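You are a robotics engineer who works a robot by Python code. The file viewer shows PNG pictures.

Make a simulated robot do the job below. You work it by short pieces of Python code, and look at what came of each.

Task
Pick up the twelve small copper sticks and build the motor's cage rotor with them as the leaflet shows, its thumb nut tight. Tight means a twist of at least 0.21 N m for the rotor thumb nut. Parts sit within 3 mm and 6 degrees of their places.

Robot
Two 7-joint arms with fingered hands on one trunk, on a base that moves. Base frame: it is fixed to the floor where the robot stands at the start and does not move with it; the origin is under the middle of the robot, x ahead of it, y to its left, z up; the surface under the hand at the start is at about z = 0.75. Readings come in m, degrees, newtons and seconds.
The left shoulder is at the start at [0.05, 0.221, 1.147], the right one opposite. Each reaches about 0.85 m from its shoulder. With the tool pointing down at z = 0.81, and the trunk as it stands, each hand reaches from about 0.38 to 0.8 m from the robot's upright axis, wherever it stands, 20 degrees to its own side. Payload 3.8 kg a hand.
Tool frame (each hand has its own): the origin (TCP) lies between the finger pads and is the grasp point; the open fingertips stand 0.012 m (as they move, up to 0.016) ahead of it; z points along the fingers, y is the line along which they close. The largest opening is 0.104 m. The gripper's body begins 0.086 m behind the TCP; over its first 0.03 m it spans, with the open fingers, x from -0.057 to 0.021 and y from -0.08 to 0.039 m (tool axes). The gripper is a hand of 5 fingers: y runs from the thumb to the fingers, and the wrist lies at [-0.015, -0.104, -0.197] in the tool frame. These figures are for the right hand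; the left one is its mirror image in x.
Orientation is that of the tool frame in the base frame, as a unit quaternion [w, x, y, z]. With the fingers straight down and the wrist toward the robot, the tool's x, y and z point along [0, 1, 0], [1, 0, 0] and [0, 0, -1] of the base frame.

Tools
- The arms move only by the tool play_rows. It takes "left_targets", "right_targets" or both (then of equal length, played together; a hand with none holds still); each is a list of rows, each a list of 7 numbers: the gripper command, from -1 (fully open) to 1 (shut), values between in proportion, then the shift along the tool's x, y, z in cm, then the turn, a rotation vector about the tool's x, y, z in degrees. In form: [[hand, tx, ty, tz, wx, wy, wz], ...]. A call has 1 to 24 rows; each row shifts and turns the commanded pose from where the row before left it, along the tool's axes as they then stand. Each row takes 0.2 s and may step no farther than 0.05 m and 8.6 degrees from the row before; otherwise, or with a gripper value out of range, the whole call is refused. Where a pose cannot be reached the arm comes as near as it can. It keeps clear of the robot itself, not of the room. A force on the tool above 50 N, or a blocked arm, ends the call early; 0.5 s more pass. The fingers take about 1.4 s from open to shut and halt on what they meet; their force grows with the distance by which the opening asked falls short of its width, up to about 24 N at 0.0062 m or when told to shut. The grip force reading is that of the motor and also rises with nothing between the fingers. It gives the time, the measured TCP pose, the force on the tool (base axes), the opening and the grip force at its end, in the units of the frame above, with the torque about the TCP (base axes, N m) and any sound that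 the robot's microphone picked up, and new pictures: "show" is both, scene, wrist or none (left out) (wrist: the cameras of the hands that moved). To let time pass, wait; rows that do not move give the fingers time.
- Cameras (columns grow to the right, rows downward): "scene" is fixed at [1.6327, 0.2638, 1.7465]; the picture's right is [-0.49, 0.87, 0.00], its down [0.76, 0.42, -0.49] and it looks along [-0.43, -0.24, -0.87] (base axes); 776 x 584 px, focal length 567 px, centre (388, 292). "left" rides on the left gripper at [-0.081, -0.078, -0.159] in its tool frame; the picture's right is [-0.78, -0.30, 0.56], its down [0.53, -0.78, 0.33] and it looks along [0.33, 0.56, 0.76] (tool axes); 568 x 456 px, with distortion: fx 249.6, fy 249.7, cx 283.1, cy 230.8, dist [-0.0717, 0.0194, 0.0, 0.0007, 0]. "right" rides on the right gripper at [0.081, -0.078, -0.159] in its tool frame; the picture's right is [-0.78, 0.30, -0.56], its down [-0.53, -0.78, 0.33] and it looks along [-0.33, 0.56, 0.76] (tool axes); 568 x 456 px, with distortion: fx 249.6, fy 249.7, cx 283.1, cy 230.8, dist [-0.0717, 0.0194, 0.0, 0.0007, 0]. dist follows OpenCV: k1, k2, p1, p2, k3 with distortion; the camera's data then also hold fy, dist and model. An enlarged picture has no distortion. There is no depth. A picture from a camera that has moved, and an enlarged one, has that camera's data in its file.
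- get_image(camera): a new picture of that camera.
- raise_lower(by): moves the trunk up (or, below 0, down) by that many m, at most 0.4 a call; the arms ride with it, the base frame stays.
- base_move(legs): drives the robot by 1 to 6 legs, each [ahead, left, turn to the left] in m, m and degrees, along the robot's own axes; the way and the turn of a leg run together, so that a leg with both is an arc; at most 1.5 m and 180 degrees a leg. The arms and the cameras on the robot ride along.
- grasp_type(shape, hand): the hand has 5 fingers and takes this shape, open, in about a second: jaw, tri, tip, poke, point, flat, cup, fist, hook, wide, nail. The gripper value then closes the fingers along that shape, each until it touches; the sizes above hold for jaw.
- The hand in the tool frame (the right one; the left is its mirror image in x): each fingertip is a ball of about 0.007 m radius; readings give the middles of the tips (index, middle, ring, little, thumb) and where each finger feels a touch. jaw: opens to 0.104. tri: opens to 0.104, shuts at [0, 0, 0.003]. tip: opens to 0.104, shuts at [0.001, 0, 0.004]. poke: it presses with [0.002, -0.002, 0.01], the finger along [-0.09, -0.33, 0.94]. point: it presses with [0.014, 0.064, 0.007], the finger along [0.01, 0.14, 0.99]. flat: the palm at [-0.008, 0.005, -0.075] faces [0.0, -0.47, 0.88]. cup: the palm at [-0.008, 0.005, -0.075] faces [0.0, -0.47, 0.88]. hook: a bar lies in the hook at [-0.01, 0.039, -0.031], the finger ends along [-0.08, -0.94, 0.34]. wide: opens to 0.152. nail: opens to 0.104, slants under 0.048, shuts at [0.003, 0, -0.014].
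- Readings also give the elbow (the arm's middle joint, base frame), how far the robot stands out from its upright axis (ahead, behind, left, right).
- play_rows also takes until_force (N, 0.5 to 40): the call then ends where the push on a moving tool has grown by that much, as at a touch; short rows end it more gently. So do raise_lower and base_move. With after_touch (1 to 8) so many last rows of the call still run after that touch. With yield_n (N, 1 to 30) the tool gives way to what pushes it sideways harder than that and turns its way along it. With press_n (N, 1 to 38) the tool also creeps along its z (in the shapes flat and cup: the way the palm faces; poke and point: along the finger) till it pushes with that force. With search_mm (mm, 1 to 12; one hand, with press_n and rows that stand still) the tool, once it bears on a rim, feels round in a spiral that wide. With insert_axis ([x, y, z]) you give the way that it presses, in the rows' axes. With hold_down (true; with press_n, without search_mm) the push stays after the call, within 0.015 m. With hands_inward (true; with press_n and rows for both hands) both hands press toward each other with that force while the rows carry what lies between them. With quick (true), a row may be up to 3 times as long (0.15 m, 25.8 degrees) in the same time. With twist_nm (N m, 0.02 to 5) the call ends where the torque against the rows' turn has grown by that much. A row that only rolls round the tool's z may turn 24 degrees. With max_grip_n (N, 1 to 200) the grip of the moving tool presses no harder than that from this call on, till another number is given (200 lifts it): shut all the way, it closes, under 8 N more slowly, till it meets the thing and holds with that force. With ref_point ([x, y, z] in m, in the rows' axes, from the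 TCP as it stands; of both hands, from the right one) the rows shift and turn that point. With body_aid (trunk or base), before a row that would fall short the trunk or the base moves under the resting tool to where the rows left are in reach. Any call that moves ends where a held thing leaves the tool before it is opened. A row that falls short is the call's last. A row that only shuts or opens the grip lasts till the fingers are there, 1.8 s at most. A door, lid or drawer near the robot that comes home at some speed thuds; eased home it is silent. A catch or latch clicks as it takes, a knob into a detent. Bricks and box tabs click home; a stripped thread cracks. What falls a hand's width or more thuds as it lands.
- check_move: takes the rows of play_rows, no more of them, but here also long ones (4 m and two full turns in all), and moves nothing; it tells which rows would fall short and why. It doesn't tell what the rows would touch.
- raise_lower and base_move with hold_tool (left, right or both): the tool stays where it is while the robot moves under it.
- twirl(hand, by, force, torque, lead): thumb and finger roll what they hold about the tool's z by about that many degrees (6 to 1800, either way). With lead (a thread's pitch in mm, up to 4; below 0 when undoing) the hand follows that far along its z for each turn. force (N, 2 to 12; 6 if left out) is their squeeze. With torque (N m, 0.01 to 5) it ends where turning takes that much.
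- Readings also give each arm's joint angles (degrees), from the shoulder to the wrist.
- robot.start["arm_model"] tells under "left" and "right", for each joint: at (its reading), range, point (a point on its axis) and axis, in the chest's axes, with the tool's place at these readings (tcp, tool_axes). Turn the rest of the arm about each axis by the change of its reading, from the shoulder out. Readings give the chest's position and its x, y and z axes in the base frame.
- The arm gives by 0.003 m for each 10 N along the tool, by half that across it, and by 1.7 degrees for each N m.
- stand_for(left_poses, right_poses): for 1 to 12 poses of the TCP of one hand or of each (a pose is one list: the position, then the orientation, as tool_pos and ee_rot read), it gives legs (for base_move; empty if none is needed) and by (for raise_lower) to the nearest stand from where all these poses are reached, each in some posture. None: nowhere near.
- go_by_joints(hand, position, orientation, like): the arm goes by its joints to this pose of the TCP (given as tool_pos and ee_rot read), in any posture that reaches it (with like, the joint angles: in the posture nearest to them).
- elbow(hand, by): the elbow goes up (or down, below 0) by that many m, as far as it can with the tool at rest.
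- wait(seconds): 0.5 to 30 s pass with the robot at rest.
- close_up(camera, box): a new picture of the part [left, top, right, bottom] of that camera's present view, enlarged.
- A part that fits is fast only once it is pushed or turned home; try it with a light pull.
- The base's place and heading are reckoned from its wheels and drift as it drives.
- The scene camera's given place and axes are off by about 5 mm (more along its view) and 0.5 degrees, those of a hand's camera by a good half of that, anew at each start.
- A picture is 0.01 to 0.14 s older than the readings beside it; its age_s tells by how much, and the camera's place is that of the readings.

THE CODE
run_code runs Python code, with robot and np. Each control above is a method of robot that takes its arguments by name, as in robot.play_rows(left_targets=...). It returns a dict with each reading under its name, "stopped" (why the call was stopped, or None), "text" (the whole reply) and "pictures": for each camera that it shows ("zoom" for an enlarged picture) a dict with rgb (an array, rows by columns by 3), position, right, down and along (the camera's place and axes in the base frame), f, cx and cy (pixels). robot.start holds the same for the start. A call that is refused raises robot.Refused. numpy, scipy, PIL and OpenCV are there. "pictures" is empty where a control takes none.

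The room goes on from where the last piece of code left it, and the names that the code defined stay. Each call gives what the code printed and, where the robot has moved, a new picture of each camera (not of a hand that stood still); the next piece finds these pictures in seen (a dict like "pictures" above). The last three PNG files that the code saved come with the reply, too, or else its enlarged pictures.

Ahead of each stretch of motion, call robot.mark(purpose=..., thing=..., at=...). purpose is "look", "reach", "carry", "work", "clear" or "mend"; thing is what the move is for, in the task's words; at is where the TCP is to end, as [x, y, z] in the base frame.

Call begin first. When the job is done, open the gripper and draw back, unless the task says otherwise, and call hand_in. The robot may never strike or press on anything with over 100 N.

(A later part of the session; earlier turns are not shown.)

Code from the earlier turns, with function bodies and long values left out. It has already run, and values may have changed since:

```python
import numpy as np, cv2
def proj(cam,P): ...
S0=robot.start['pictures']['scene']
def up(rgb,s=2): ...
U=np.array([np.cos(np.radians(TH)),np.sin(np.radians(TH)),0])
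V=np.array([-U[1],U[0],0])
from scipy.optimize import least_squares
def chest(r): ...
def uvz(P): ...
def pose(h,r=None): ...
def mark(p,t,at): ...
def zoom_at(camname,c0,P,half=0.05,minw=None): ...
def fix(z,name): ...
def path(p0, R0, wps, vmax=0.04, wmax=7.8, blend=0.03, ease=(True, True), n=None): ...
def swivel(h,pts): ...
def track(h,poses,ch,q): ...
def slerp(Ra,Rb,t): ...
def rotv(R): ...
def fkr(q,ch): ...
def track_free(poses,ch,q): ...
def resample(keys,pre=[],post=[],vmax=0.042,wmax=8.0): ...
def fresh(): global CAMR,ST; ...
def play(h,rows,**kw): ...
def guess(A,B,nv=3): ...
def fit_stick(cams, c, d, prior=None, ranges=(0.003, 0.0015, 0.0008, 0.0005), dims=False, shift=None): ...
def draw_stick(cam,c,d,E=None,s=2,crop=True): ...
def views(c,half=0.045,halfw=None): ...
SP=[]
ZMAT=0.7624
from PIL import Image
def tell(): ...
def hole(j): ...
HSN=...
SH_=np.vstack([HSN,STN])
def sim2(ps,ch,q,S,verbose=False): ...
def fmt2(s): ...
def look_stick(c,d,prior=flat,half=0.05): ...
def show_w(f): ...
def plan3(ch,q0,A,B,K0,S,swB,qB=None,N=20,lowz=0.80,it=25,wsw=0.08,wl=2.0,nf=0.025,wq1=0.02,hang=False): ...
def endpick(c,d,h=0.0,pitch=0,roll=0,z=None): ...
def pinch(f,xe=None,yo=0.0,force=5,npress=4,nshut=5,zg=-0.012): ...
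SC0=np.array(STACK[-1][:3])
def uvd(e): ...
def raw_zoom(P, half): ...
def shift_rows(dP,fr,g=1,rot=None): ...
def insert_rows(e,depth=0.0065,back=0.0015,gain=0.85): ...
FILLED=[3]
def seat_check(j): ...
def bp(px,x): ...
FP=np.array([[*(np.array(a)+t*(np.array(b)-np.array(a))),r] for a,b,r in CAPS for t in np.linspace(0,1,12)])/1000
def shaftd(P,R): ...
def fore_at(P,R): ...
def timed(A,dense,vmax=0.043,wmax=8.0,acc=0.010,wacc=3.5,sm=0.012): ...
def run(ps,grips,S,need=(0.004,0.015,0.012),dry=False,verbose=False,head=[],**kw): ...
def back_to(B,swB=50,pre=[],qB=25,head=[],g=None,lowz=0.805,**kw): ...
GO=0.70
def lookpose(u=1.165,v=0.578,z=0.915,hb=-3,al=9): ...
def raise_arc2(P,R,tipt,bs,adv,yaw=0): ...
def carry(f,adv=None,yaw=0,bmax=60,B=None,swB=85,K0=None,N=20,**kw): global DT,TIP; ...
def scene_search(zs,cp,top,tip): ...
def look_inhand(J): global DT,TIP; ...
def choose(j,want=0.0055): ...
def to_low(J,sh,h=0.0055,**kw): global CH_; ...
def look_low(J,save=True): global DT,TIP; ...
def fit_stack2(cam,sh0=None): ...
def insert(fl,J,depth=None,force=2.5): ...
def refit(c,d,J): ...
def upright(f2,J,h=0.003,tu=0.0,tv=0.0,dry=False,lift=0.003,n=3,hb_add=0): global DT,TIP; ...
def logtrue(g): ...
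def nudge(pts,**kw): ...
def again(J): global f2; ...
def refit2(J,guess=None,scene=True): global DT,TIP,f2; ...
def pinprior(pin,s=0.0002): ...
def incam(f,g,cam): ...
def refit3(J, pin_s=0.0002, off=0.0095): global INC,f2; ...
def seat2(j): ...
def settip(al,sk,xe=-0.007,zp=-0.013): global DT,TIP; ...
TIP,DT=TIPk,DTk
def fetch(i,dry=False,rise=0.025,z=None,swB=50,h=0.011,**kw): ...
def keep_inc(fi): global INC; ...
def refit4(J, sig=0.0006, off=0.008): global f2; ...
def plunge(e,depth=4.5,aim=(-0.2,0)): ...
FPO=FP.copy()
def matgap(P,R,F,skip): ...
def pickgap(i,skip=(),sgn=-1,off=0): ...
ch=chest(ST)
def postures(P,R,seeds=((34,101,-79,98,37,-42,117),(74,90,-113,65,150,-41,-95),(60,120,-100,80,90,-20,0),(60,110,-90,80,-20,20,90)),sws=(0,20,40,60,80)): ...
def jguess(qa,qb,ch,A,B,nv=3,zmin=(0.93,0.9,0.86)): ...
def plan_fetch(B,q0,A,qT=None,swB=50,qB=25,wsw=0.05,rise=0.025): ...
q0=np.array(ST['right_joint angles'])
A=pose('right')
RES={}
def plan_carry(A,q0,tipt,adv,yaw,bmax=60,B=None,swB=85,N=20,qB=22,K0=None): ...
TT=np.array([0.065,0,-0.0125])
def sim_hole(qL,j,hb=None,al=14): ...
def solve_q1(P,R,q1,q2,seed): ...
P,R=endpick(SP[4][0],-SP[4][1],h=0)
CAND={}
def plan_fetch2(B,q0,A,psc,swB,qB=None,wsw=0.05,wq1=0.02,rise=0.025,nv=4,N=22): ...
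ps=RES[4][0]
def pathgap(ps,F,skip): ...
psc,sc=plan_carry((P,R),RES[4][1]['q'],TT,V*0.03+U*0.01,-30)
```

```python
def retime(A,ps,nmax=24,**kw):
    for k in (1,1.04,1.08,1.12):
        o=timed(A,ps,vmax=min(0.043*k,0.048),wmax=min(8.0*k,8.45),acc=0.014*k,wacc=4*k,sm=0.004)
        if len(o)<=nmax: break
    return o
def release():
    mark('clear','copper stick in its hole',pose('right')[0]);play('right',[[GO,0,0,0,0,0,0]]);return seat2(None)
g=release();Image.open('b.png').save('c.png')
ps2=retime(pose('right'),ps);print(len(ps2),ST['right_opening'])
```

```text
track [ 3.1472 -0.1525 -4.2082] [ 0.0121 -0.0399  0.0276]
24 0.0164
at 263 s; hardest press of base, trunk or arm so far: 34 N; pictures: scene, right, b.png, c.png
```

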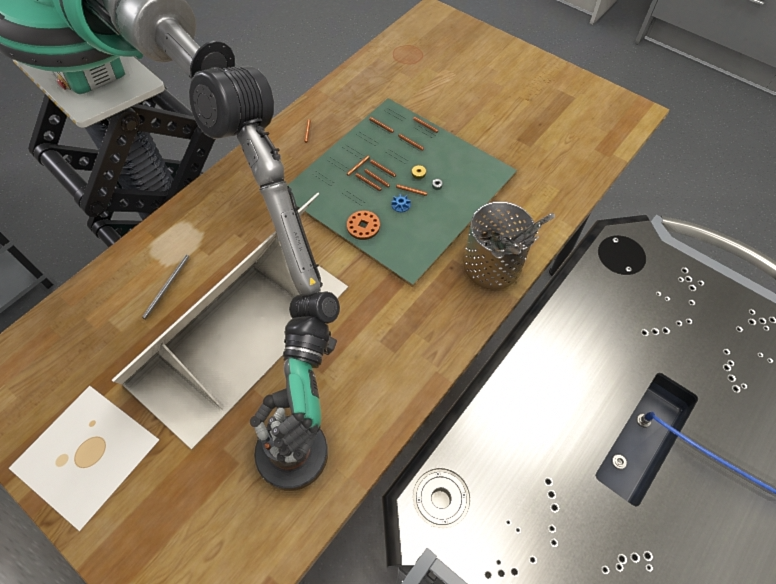

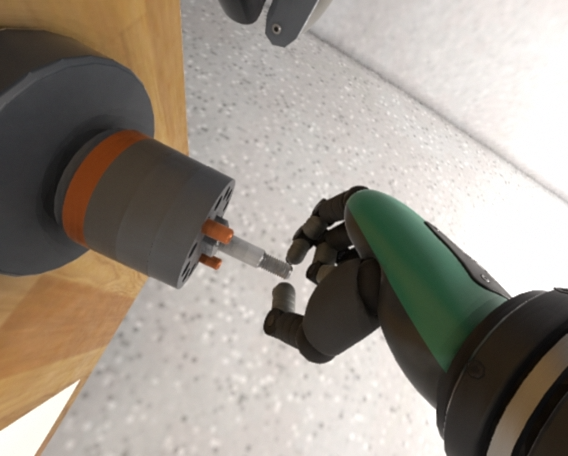

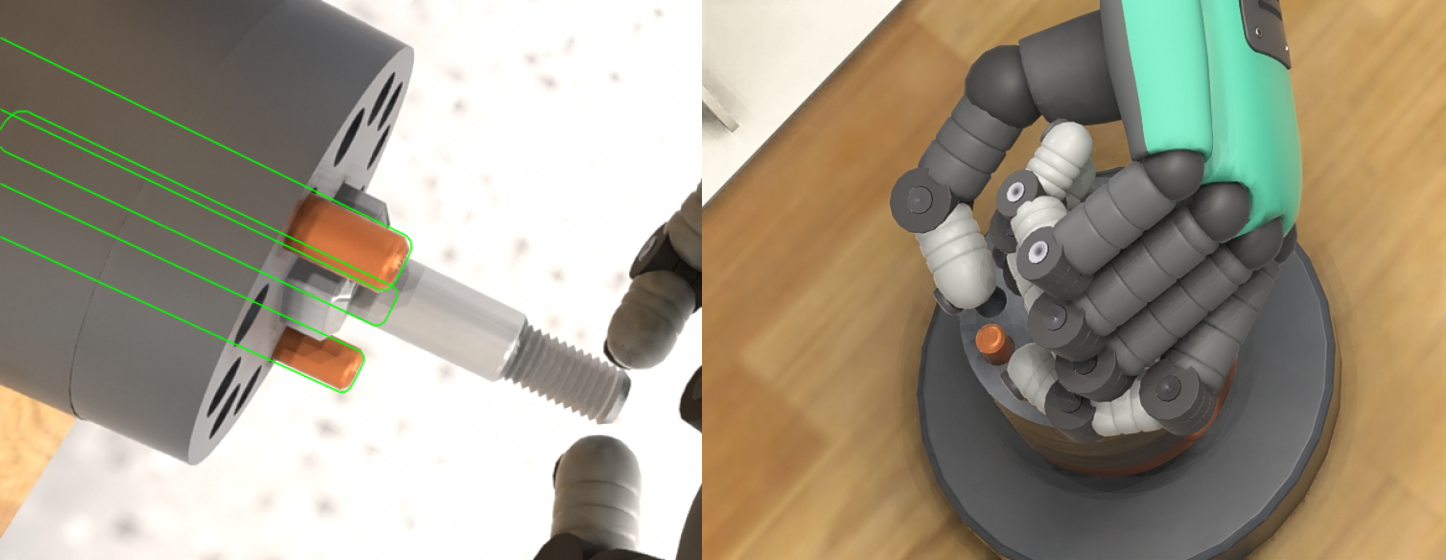

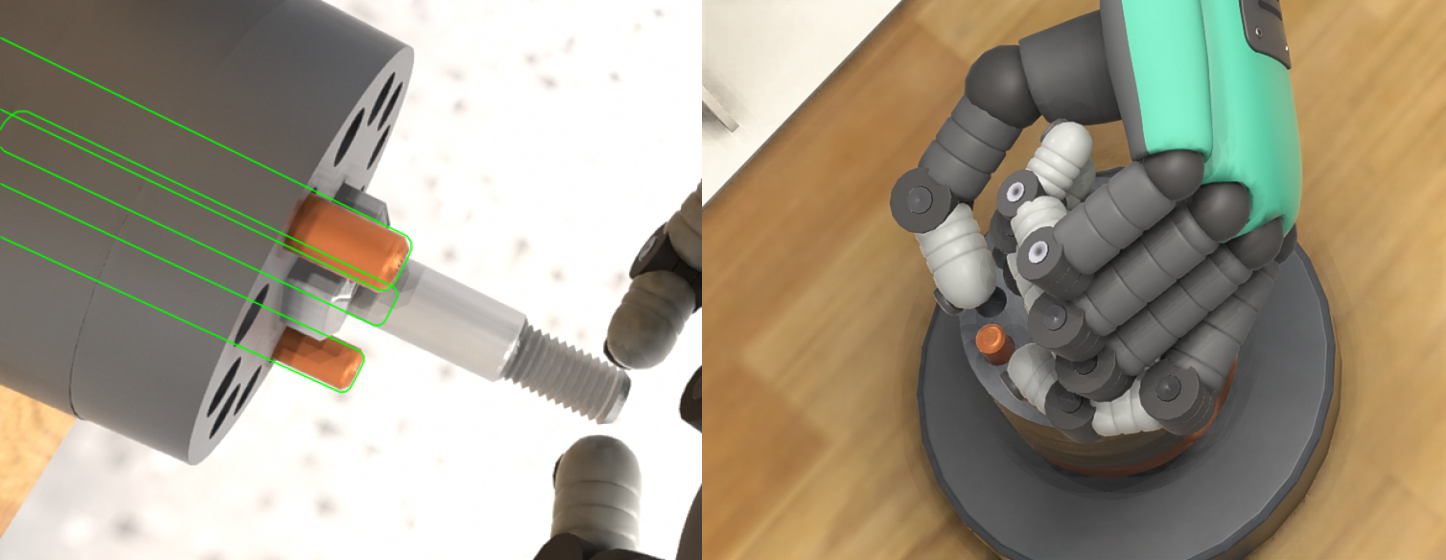

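```python
mark('reach','small copper stick',ps2[-1][0]);run(ps2,GO,HSN);tell();print(ST['right_joint angles']);f=look_stick(*SP[4]);show_w(f)
def stackpic():
    zs=fix(zoom_at('scene',fix(S0,'scene'),SC0+[0,0,0.01],0.045),'scene');im=up(zs['rgb'],1).copy()
    for k in FILLED: im=draw_stick(dict(zs,rgb=im),hole(k)+[0,0,0.0142-0.036],np.array([0,0,-1.]),None,s=1)
    Image.fromarray(im).save('c.png')
stackpic()
```

```text
q[  80   89 -120   65  -16   41   85] sw  39 err0.000 marg 14(j3) dq 12 fore0.018 leaf0.029 cup0.064 arb0.009 low0.773 24
  track [ 2.5966 -1.8777 -1.3714] [ 0.04    0.1989 -0.0492]
 t 268.4 None F [-1.2, -0.7, -0.8] None op 0.0166 gf 0.2 tips [[0.0029, 0.0153, -0.0138], [0.0014, -0.0151, -0.0146]] [array([0.6226, 0.4237, 0.7844]), array([0.6512, 0.4341, 0.785 ])] touch None
[78.7, 89.6, -117.2, 65.1, -16.6, 41.0, 85.2]
  stick n [80, 135] med 0.077 sh [-2.2 -2.6  2.8] end in tool [-7.5  4.3 16.5] alpha -0.1 skew -0.4
at 268 s; hardest press of base, trunk or arm so far: 34 N; pictures: scene, right, b.png, c.png
```

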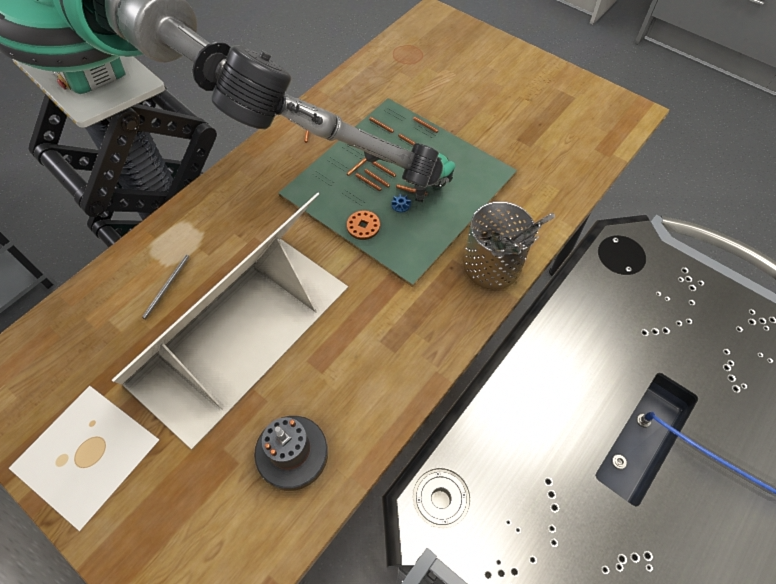

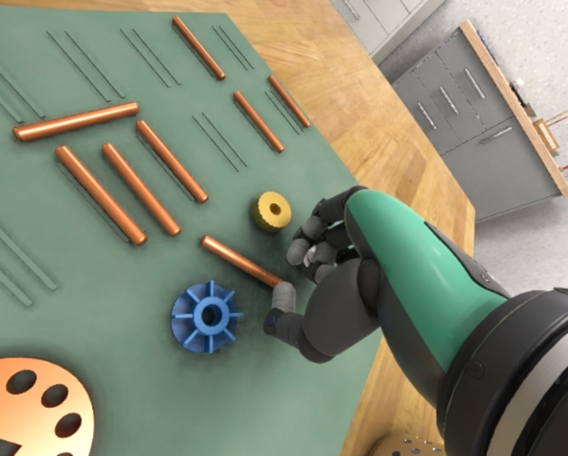

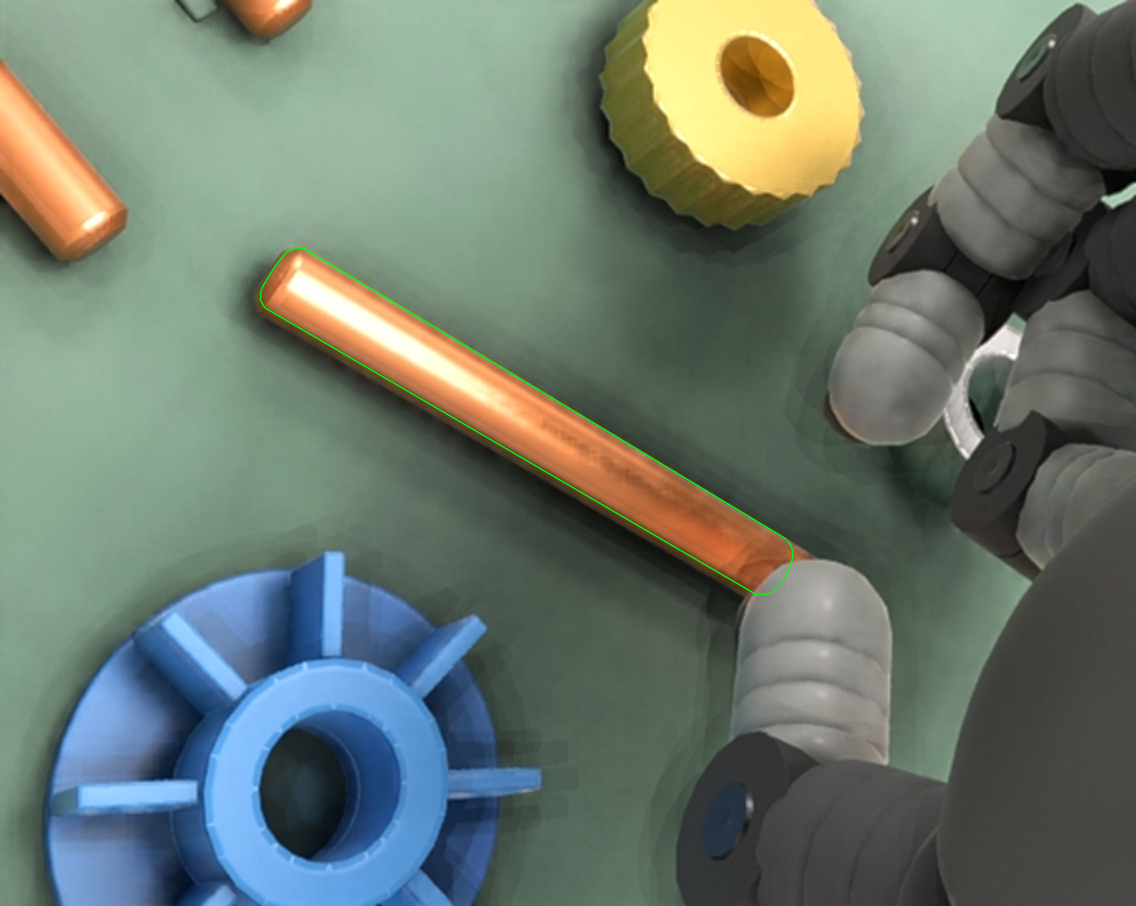

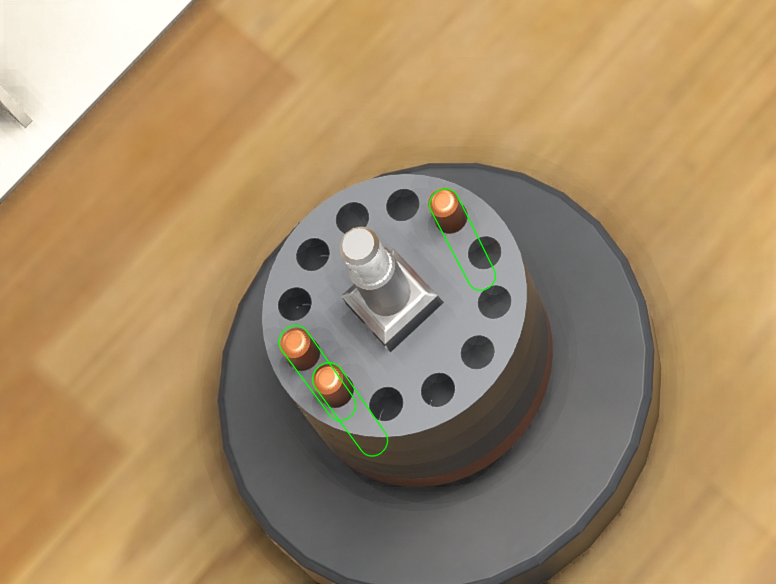

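```python
def look_stick(c,d,z=None,half=0.05,hold=True):
    # hand camera only; the stick lies level at a known height
    zs,zw=views(c,half);z=(ZMAT if z is None else z)+0.0039;d=np.array([d[0],d[1],0]);d/=np.linalg.norm(d);c=np.array([c[0],c[1],z])
    best=None
    for dy in (0,-0.003,0.003):
        f=fit_stick([zw],c+np.array([-d[1],d[0],0])*dy,d,prior=lambda cc,dd:[(cc[2]-z)/0.00003,dd[2]/0.0005],ranges=(0.004,0.003,0.0015))
        f=fit_stick([zw],f['c'],f['d'],prior=lambda cc,dd:[(cc[2]-z)/0.0005,dd[2]/0.002],ranges=(0.001,0.0006,0.0005))
        if best is None or f['n'][0]-f['med']*300>best['n'][0]-best['med']*300: best=f
    f=best;p,R=pose('right');cc,dd=R.T@(f['c']-p),R.T@f['d']
    if dd[0]<0: dd=-dd
    f['top']=cc-dd*0.036;f['dt']=dd;f['cams']=[zs,zw]
    print('  stick n',f['n'],'med %.3f'%f['med'],'dz %.1f'%((f['c'][2]-z)*1000),'moved',uvd(f['c']-c).round(1),'end in tool',(f['top']*1000).round(1),'alpha %.1f skew %.1f'%(np.degrees(np.arctan2(dd[2],dd[0])),np.degrees(np.arcsin(dd[1]))))
    Image.fromarray(draw_stick(zw,f['c'],f['d'],None,s=2)[60:860]).save('b.png');return f
f=look_stick(*SP[4]);print(uvz(pose('right')[0]))
```

```text
  stick n [121] med 0.080 dz -0.3 moved [ 0.7 -1.5 -0.3] end in tool [-6.3 -1.6  4.5] alpha -0.1 skew -0.4
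[0.6363 0.431  0.7705]
at 268 s; hardest press of base, trunk or arm so far: 34 N; pictures: b.png
```

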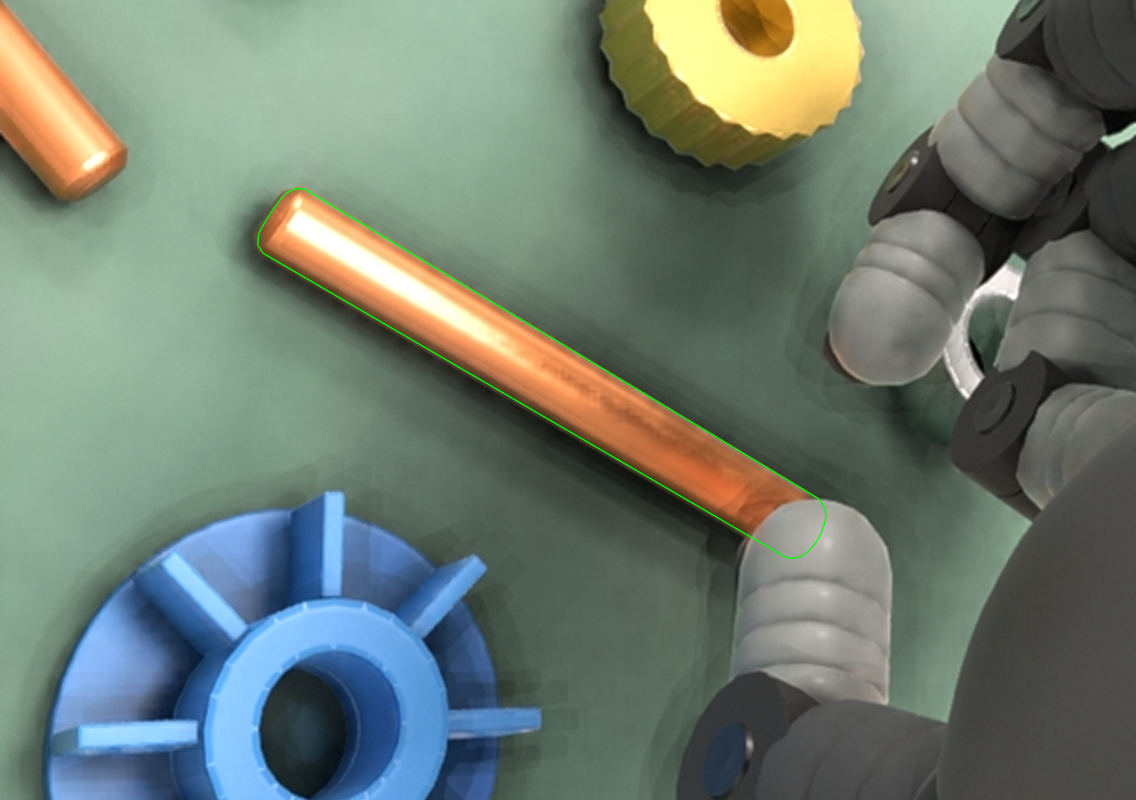

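```python
mark('reach','small copper stick',pose('right')[0]-[0,0,0.017])
pinch(f,yo=-0.001,xe=-0.007,zg=-0.009);f=look_stick(f['c'],f['d']);print(ST['right_joint angles'])
```

```text
track [0. 0. 0.] [0. 0. 0.]
 t 271.9 None F [-0.9, 1.1, 3.4] [-0.23, 0.48, 1.36] op 0.004 gf 4.9 tips [[0.0037, 0.0067, -0.0141], [0.0032, -0.0117, -0.0155]] [array([0.63  , 0.4256, 0.7688]), array([0.6474, 0.4315, 0.7701])] touch [[0.0042, 0.0027, -0.0111], None, None, None, [0.0017, -0.0066, -0.0123]]
  stick n [115] med 0.084 dz 0.4 moved [-1.6  0.8  0.4] end in tool [ -7.1  -1.9 -12.1] alpha -0.1 skew 0.6
[76.2, 87.2, -118.3, 62.9, -10.8, 40.3, 80.9]
at 272 s; hardest press of base, trunk or arm so far: 34 N; pictures: scene, right, b.png
```

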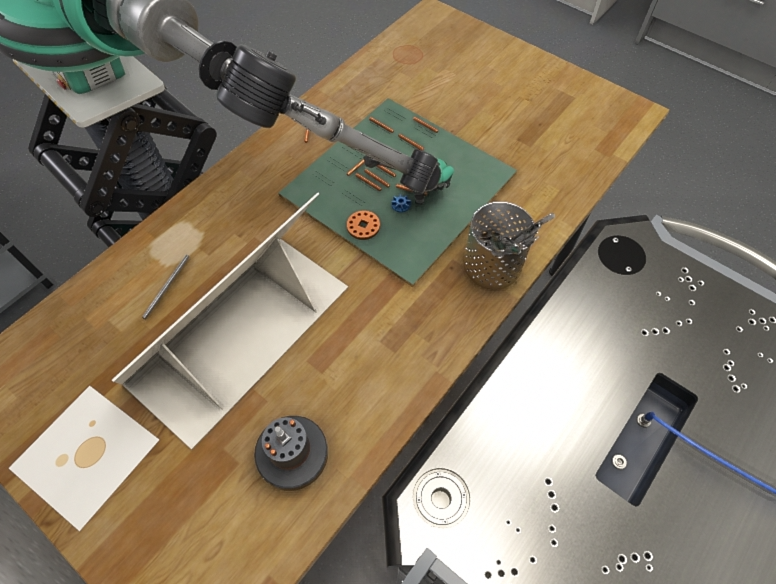

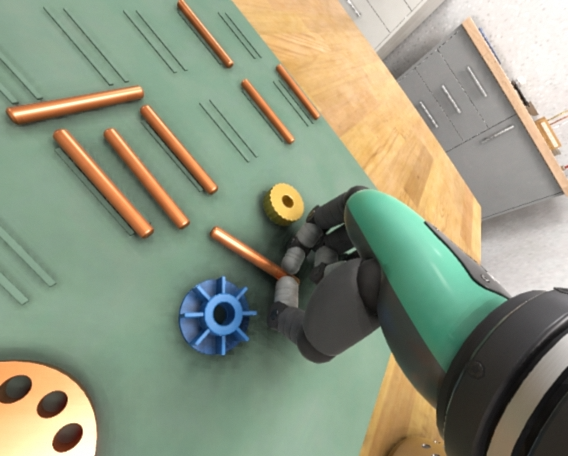

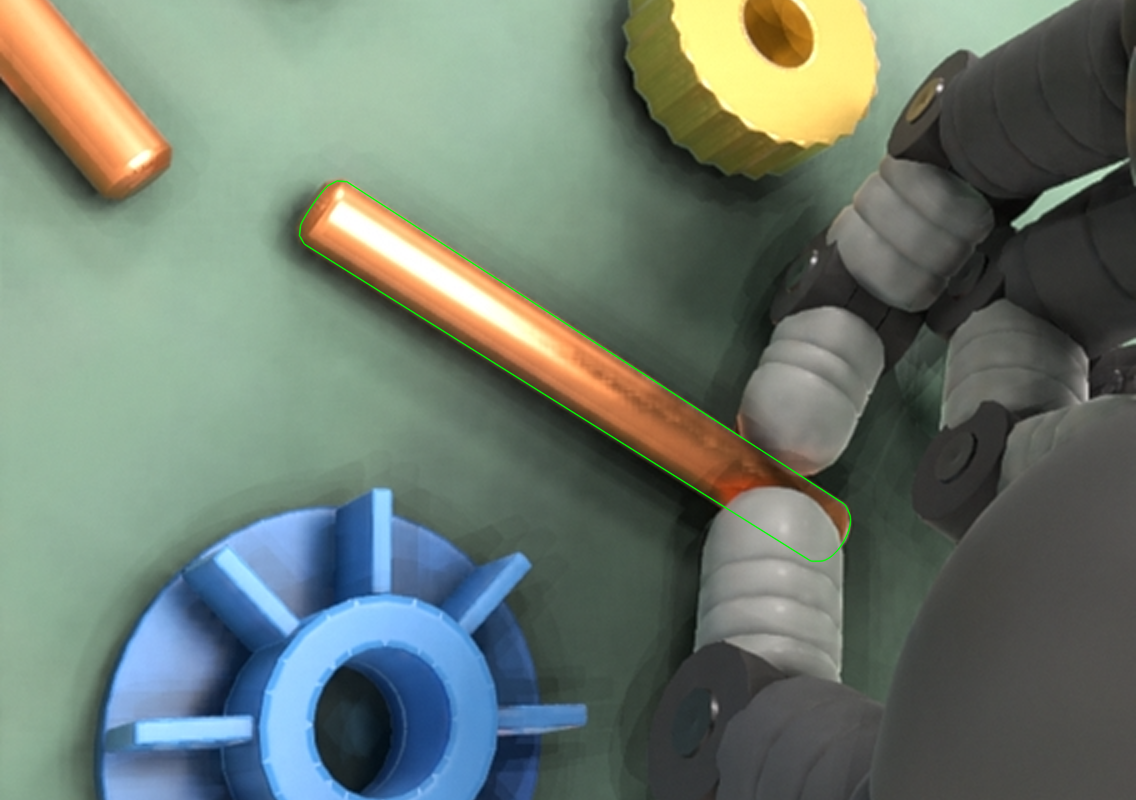

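```python
def plan_carry(A,q0,tipt,adv,yaw,bmax=60,B=None,swB=85,N=20,qB=22,K0=None,wsw=0.05):
    pv=raise_arc2(*A,tipt,np.arange(2,bmax+0.1,2),adv,yaw);qA=track_free(pv,ch,q0)[-1][0];B=B or lookpose()
    if K0 is None: K0=[(np.array([P[0],P[1],max(P[2],0.9)]),R) for P,R in guess(pv[-1],B)]
    k,cost=plan3(ch,qA,pv[-1],B,K0,SH_,swB,qB=qB,hang=True,wsw=wsw,lowz=0.80,N=N)
    for kk in (1,1.04,1.08,1.14):
        ps=timed(A,resample(k,pre=pv),vmax=min(0.042*kk,0.048),wmax=min(7.8*kk,8.45),acc=0.009*kk**2,wacc=3*kk**2,sm=0.02)
        if len(ps)<=24: break
    s=sim2(ps,ch,q0,SH_);print('  carry',fmt2(s),len(ps),'cost %.1f'%cost,'qA',np.round(qA).astype(int));return ps,s
def stickgap(ps,A,tipt,skip):
    # the held stick (0 to 12 degrees of droop) against the parts on the mat
    S=np.array([[*(tipt+np.array([-s,0,(0.062-s)*a])),0.0039] for s in np.linspace(0.003,0.06,12) for a in (0,)]);return pathgap([A]+ps,S,skip),pathgap([A]+ps,FP,skip)
ch=chest(ST);A=pose('right');q0=np.array(ST['right_joint angles']);tipt=f['top']+f['dt']*0.072;OPT={}
for yaw,adv in ((-30,V*0.03+U*0.01),(-45,V*0.04+U*0.01),(-45,V*0.025+U*0.02),(-15,V*0.03)):
    OPT[len(OPT)]=o=plan_carry(A,q0,tipt,adv,yaw,wsw=0.1);print('    ',stickgap(o[0],A,tipt,[4]))
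    for j in (10,7): print('   ',sim_hole(o[1]['q'],j))
```

```text
carry q[  63  119 -116   76   32  -73   50] sw  54 err0.000 marg 28(j2) dq 14 fore0.028 leaf0.032 cup0.071 arb0.062 low0.761 25 cost 17.5 qA [  70  101 -113  114  -13  -63   60]
     ({'fan': 7.5, 5: 14.5}, {'nut': 4.3, 'spacer': 2.9, 'fan': 7.6})
    j10 q[ 112  118 -145   40   24  -61   39] sw  37 err0.000 marg  1(j3) dq 17 fore-0.006 leaf0.039 cup0.202 arb0.003 low0.847
    j7 q[ 106  117 -146   44   35  -71   41] sw  42 err0.000 marg  1(j3) dq 24 fore-0.002 leaf0.039 cup0.201 arb0.008 low0.847
  carry q[  50  116 -112   76   39  -70   55] sw  65 err0.000 marg 23(j6) dq 14 fore0.026 leaf0.035 cup0.035 arb0.062 low0.761 27 cost 13.6 qA [  69   95 -109  111    1  -75   60]
     ({'fan': 7.0, 5: 14.5}, {'nut': 4.3, 'spacer': 2.8, 'fan': 7.6})
    j10 q[  30   87 -146   40   97  -38   55] sw 124 err0.000 marg  1(j3) dq 21 fore0.008 leaf0.039 cup0.202 arb0.003 low0.847
    j7 q[  41   91 -146   44   95  -50   53] sw 112 err0.000 marg  1(j3) dq 26 fore0.013 leaf0.039 cup0.201 arb0.008 low0.847
  carry q[  57  118 -114   76   36  -71   52] sw  60 err0.000 marg 21(j6) dq 14 fore0.028 leaf0.035 cup0.069 arb0.062 low0.761 26 cost 14.8 qA [  69   96 -110  114    0  -78   61]
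     ({'fan': 5.7, 5: 14.5}, {'nut': 4.3, 'spacer': 2.8, 'fan': 7.6})
    j10 q[  30   87 -146   40   97  -38   55] sw 124 err0.000 marg  1(j3) dq 24 fore0.008 leaf0.039 cup0.202 arb0.003 low0.847
    j7 q[  41   91 -146   44   95  -50   53] sw 112 err0.000 marg  1(j3) dq 28 fore0.013 leaf0.039 cup0.201 arb0.008 low0.847
  carry q[  69  121 -117   76   29  -75   47] sw  49 err0.000 marg 26(j2) dq 13 fore0.027 leaf0.030 cup0.044 arb0.062 low0.761 25 cost 20.6 qA [  74  105 -117  112  -28  -47   62]
     ({'fan': 10.6, 5: 14.5}, {'nut': 4.3, 'spacer': 2.9, 'fan': 7.6})
    j10 q[ 112  118 -145   40   24  -61   39] sw  37 err0.000 marg  1(j3) dq 17 fore-0.006 leaf0.039 cup0.202 arb0.003 low0.847
    j7 q[ 106  117 -146   44   35  -71   41] sw  42 err0.000 marg  1(j3) dq 18 fore-0.002 leaf0.039 cup0.201 arb0.008 low0.847
at 272 s; hardest press of base, trunk or arm so far: 34 N; pictures: none, as the robot has not moved
```

```python
def run_carry(ps,f):
    global TIP,DT
    DT=np.array([np.cos(np.radians(11)),-0.02,np.sin(np.radians(11))]);DT/=np.linalg.norm(DT);TIP=np.array([f['top'][0]+0.001,-0.0015,-0.0123])+DT*0.072
    mark('carry','copper stick to the rotor',ps[-1][0]);return run(ps,1,SH_)
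ps=OPT[1][0];print([round(np.linalg.norm(a[0]-b[0])*1000) for a,b in zip(ps[:-1],ps[1:])])
ps=OPT[2][0];print([round(np.linalg.norm(a[0]-b[0])*1000) for a,b in zip(ps[:-1],ps[1:])])
run_carry(ps[:24],f);tell();print(ST['right_joint angles']);J=10;fi=look_inhand(J);I2=keep_inc(fi)
```

```text
[8, 10, 10, 10, 11, 12, 11, 10, 10, 9, 14, 25, 34, 37, 42, 46, 47, 47, 46, 46, 46, 46, 41, 30, 19, 9]
[8, 11, 10, 10, 12, 12, 12, 11, 11, 10, 16, 28, 36, 41, 47, 47, 47, 47, 47, 47, 47, 42, 31, 20, 9]
q[  57  116 -112   75   37  -74   52] sw  57 err0.000 marg 21(j6) dq 14 fore0.028 leaf0.038 cup0.069 arb0.080 low0.761 24
  track [1.7499 1.3736 2.1156] [ 0.1277 -0.1149  0.3486]
 t 277.2 None F [-0.4, -0.2, 0.3] None op 0.0014 gf 5.4 tips [[0.0046, 0.0068, -0.0131], [0.0025, -0.0114, -0.0156]] [array([1.1421, 0.5937, 0.9717]), array([1.1391, 0.5756, 0.9741])] touch [[0.0017, 0.0022, -0.0099], None, None, None, [0.0014, -0.0052, -0.0092]]
[61.4, 116.8, -112.9, 75.6, 33.9, -75.0, 50.0]
  inhand [122, 70] med 0.032 sc 0.40 tip [63.5 -1.1  4.7] top [ -6.6  -2.5 -11.9] a 13.4 sk 1.2 stack [1.1 1.8 2.9] [167, 74, 25] 0.018 op 0.0014
  wrist-only minus two-view: tip [-0.79 -0.32 -0.02] top [0.16 0.08 0.05]
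at 277 s; hardest press of base, trunk or arm so far: 34 N; pictures: scene, right, b.png
```

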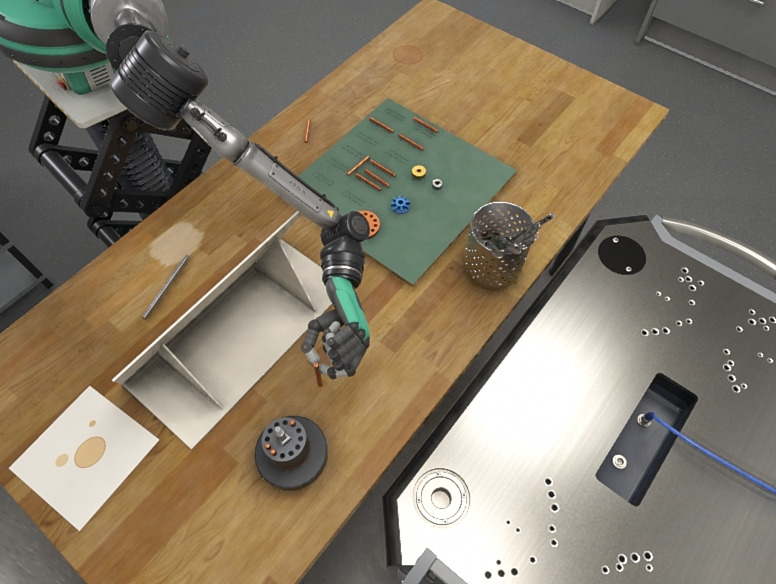

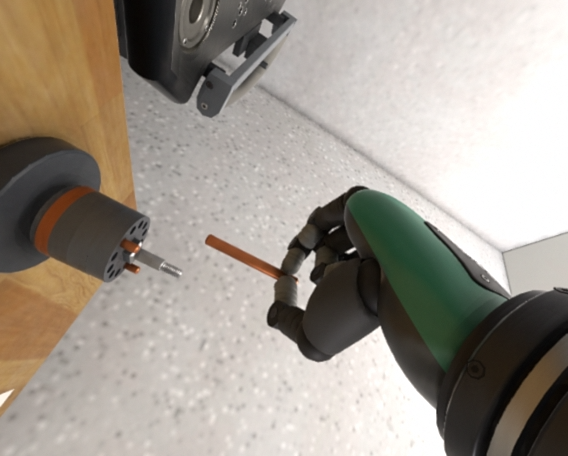

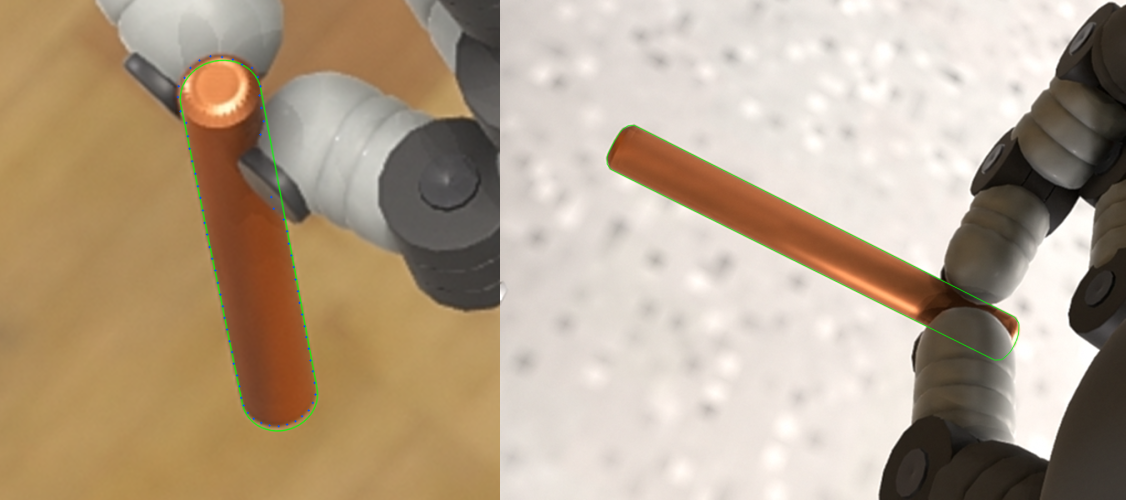

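```python
for j in (10,7,0,1,2,4): to_low(j,fi['g']['sh'],h=0.005,dry=True)
print(ST['right_elbow'])
```

```text
j10 hb -7 al 15 roll 0 depth 5.5 fore 0.040 reach 0.591 tilt 2.0
  shaft gap fingers 0.0094 stick 0.0143
q[  85  113 -146   51   40  -55   52] sw  64 err0.000 marg  1(j3) dq  7 fore0.013 leaf0.040 cup0.179 arb0.006 low0.858 11
NOT RUN
  j7 hb -22 al 15 roll 0 depth 5.5 fore 0.043 reach 0.598 tilt 2.0
  shaft gap fingers 0.0123 stick 0.0142
q[  93  112 -146   48   48  -69   46] sw  56 err0.000 marg  1(j3) dq  9 fore0.014 leaf0.040 cup0.178 arb0.008 low0.858 11
NOT RUN
  j0 hb -8 al 13 roll 0 depth 5.5 fore 0.039 reach 0.597 tilt 1.2
  shaft gap fingers 0.0117 stick 0.0167
q[  97  113 -146   48   34  -61   45] sw  52 err0.000 marg  1(j3) dq 15 fore0.008 leaf0.040 cup0.178 arb0.009 low0.852 9
NOT RUN
  j1 hb -10 al 12 roll 0 depth 5.5 fore 0.039 reach 0.596 tilt 1.8
  shaft gap fingers 0.0193 stick 0.0168
q[  64   98 -146   48   63  -55   55] sw  87 err0.000 marg  1(j3) dq 10 fore0.018 leaf0.041 cup0.177 arb0.016 low0.849 9
NOT RUN
  j2 hb -12 al 12 roll 0 depth 5.5 fore 0.040 reach 0.590 tilt 1.8
  shaft gap fingers 0.0239 stick 0.0168
q[  74  103 -144   52   54  -62   53] sw  74 err0.000 marg  3(j3) dq  7 fore0.017 leaf0.041 cup0.177 arb0.021 low0.849 8
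NOT RUN
  j4 hb -20 al 12 roll 0 depth 5.5 fore 0.041 reach 0.591 tilt 1.8
  shaft gap fingers 0.0142 stick 0.0165
q[  76  103 -144   51   59  -69   51] sw  72 err0.000 marg  3(j3) dq  7 fore0.017 leaf0.040 cup0.176 arb0.011 low0.849 9
NOT RUN
[1.2744, -0.3178, 1.2356]
at 277 s; hardest press of base, trunk or arm so far: 34 N; pictures: none, as the robot has not moved
```

```python
J=2;to_low(J,fi['g']['sh'],h=0.005);tell();print(ST['right_joint angles']);refit4(J);
```

```text
j2 hb -12 al 12 roll 0 depth 5.5 fore 0.040 reach 0.590 tilt 1.8
  shaft gap fingers 0.0239 stick 0.0168
q[  74  103 -144   52   54  -62   53] sw  74 err0.000 marg  3(j3) dq  7 fore0.017 leaf0.041 cup0.177 arb0.021 low0.849 8
  track [0.7538 2.7278 3.1358] [-0.1589 -0.3018  0.1289]
 t 279.3 None F [0.2, 0.0, -0.7] None op 0.0014 gf 5.7 tips [[0.0046, 0.0068, -0.0131], [0.0025, -0.0114, -0.0156]] [array([1.2101, 0.5966, 0.9152]), array([1.2042, 0.5792, 0.9179])] touch [[0.0021, 0.002, -0.01], None, None, None, [0.0011, -0.0055, -0.0082]]
[71.0, 99.0, -147.8, 49.8, 60.4, -60.4, 54.5]
  carried [-0.91 -0.88  5.26] | wrist [121] 0.013 [-0.9  -1.    5.11] | both [121, 48] 0.026 [-0.43 -0.89  5.1 ] | tilt [1.9 0.6] top moved [ 0.07 -0.07 -0.15] [ 0.25 -0.05 -0.16] [149, 63, 26]
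  true-cmd [1.84 2.7  5.14] sh [ 1.09 -0.03  2.  ]
at 279 s; hardest press of base, trunk or arm so far: 34 N; pictures: scene, right, b.png
```

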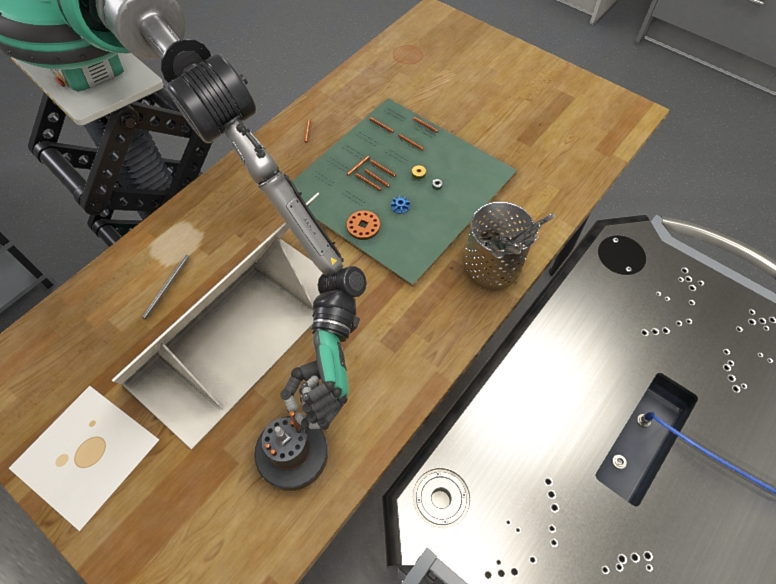

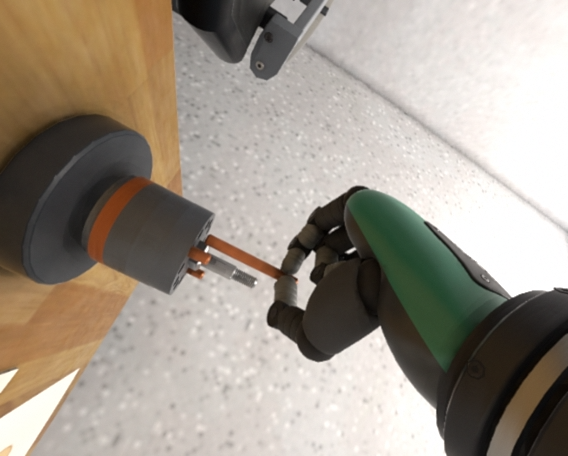

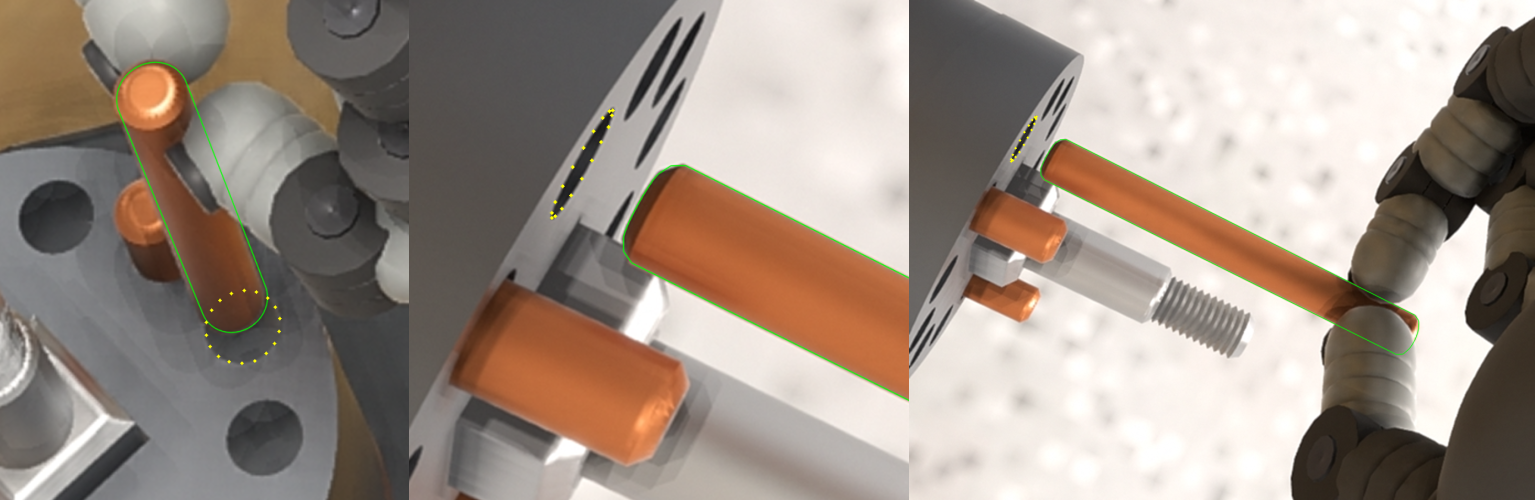

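```python
p,R=pose('right');print(fmt2(sim2([(p+V*0.001-[0,0,z],R) for z in (0.003,0.006,0.0096)],chest(ST),np.array(ST['right_joint angles']),HSN)))
plunge((-0.45,-1.0,5.1));refit4(J);
```

```text
q[  55   92 -146   47   73  -55   56] sw  96 err0.000 marg  1(j3) dq 10 fore0.013 leaf0.085 cup0.198 arb0.020 low0.840
  track [1.7061 2.1757 0.6951] [-0.2173 -0.3829  0.2847]
 t 280.3 None F [0.3, 0.0, -0.3] None op 0.0007 gf 4.2 tips [[0.0035, 0.0054, -0.013], [0.0037, -0.0097, -0.0162]] [array([1.2112, 0.5956, 0.9042]), array([1.2049, 0.5815, 0.9047])] touch [[0.006, 0.0012, -0.0101], None, None, None, [0.0065, -0.0055, -0.011]]
  carried [ 0.76 -0.13 -4.89] | wrist [101] 0.065 [ 0.5  -0.13 -8.07] | both [102, 39] 0.035 [-0.68 -0.47 -9.  ] | tilt [ 1.1 -0.3] top moved [ 0.79  1.12 -3.15] [-1.86  0.57 -4.12] [46, 43, 25]
  true-cmd [3.28 2.24 4.61] sh [1.58 0.07 3.92]
at 280 s; hardest press of base, trunk or arm so far: 34 N; pictures: scene, right, b.png
```

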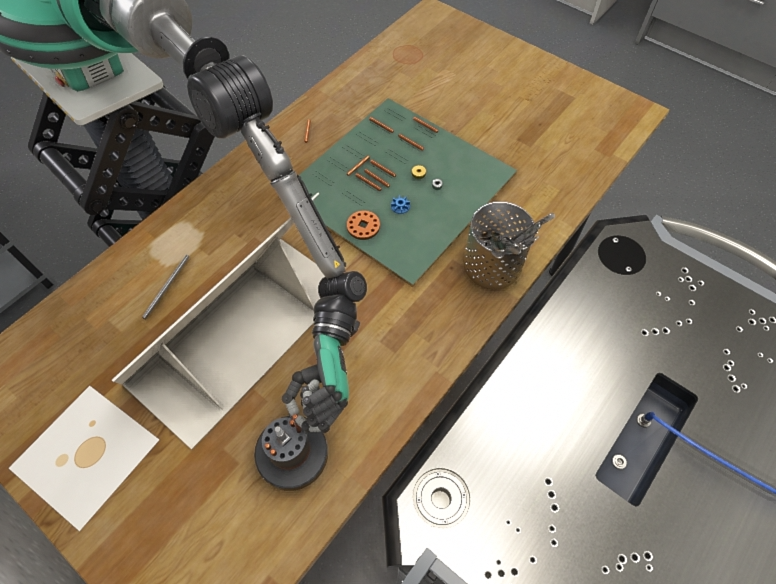

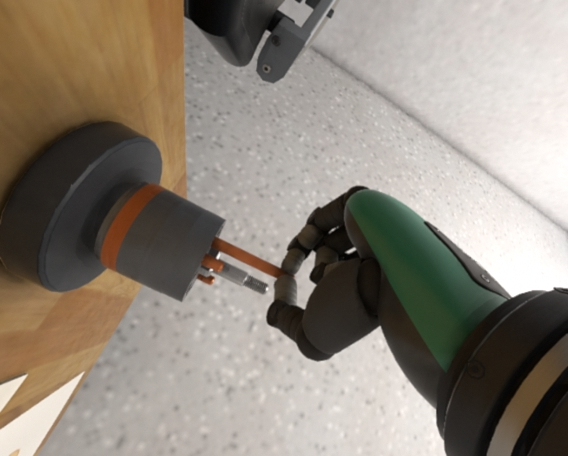

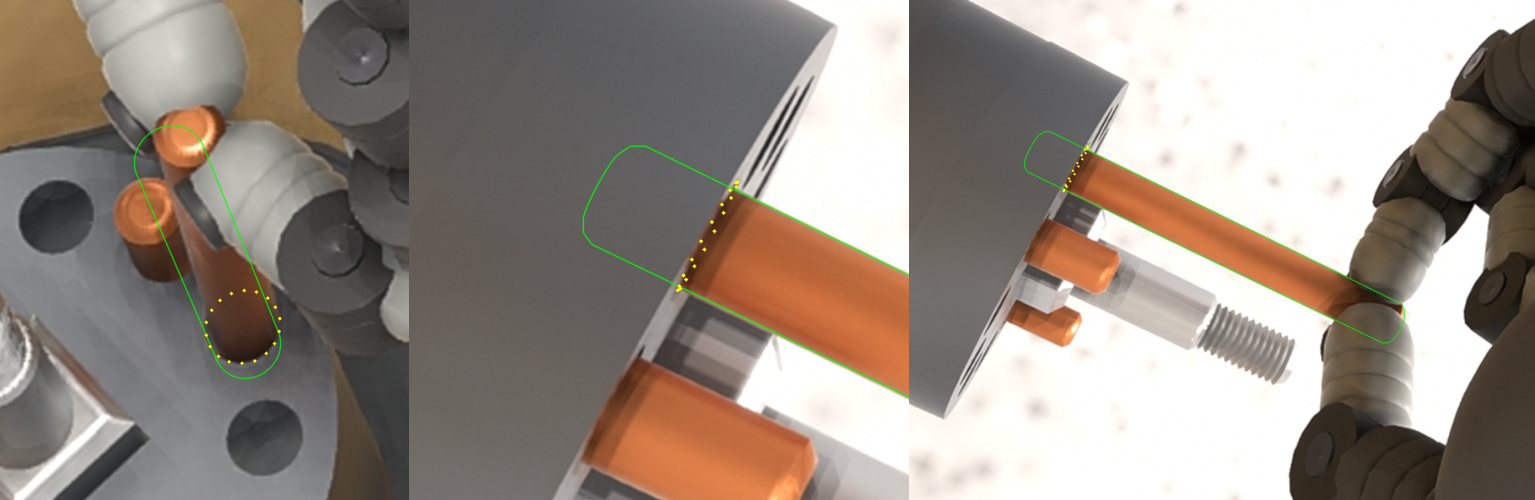

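```python
FILLED.append(2);g=release()
p,R=pose('right');P2=p+g['sh'];zs=fix(zoom_at('scene',fix(S0,'scene'),P2+R@np.array([0.003,0,-0.012]),0.025),'scene')
im=up(zs['rgb'],2).copy()
for y in np.arange(-0.016,0.0161,0.002):
    for z in (-0.005,-0.009,-0.013):
        q=proj(zs,P2+R@np.array([0.003,y,z]))[0];cv2.circle(im,(int((q[0]+.5)*2),int((q[1]+.5)*2)),4 if abs(y)<1e-6 else 2,(255,0,0) if round(y*500)%2==0 else (255,255,0),-1)
Image.fromarray(im[200:1000,350:1250]).save('c.png');print(ST['right_opening'],ST['right_fingertips'])
```

```text
track [2.7395 2.0905 1.5983] [-0.1794 -0.412   0.0951]
0.0155 [[0.0026, 0.0152, -0.014], [-0.0081, -0.0039, -0.0487], [-0.0244, -0.0068, -0.055], [-0.0365, -0.0078, -0.0625], [0.0017, -0.0161, -0.0146]]
at 282 s; hardest press of base, trunk or arm so far: 34 N; pictures: scene, right, b.png, c.png
```

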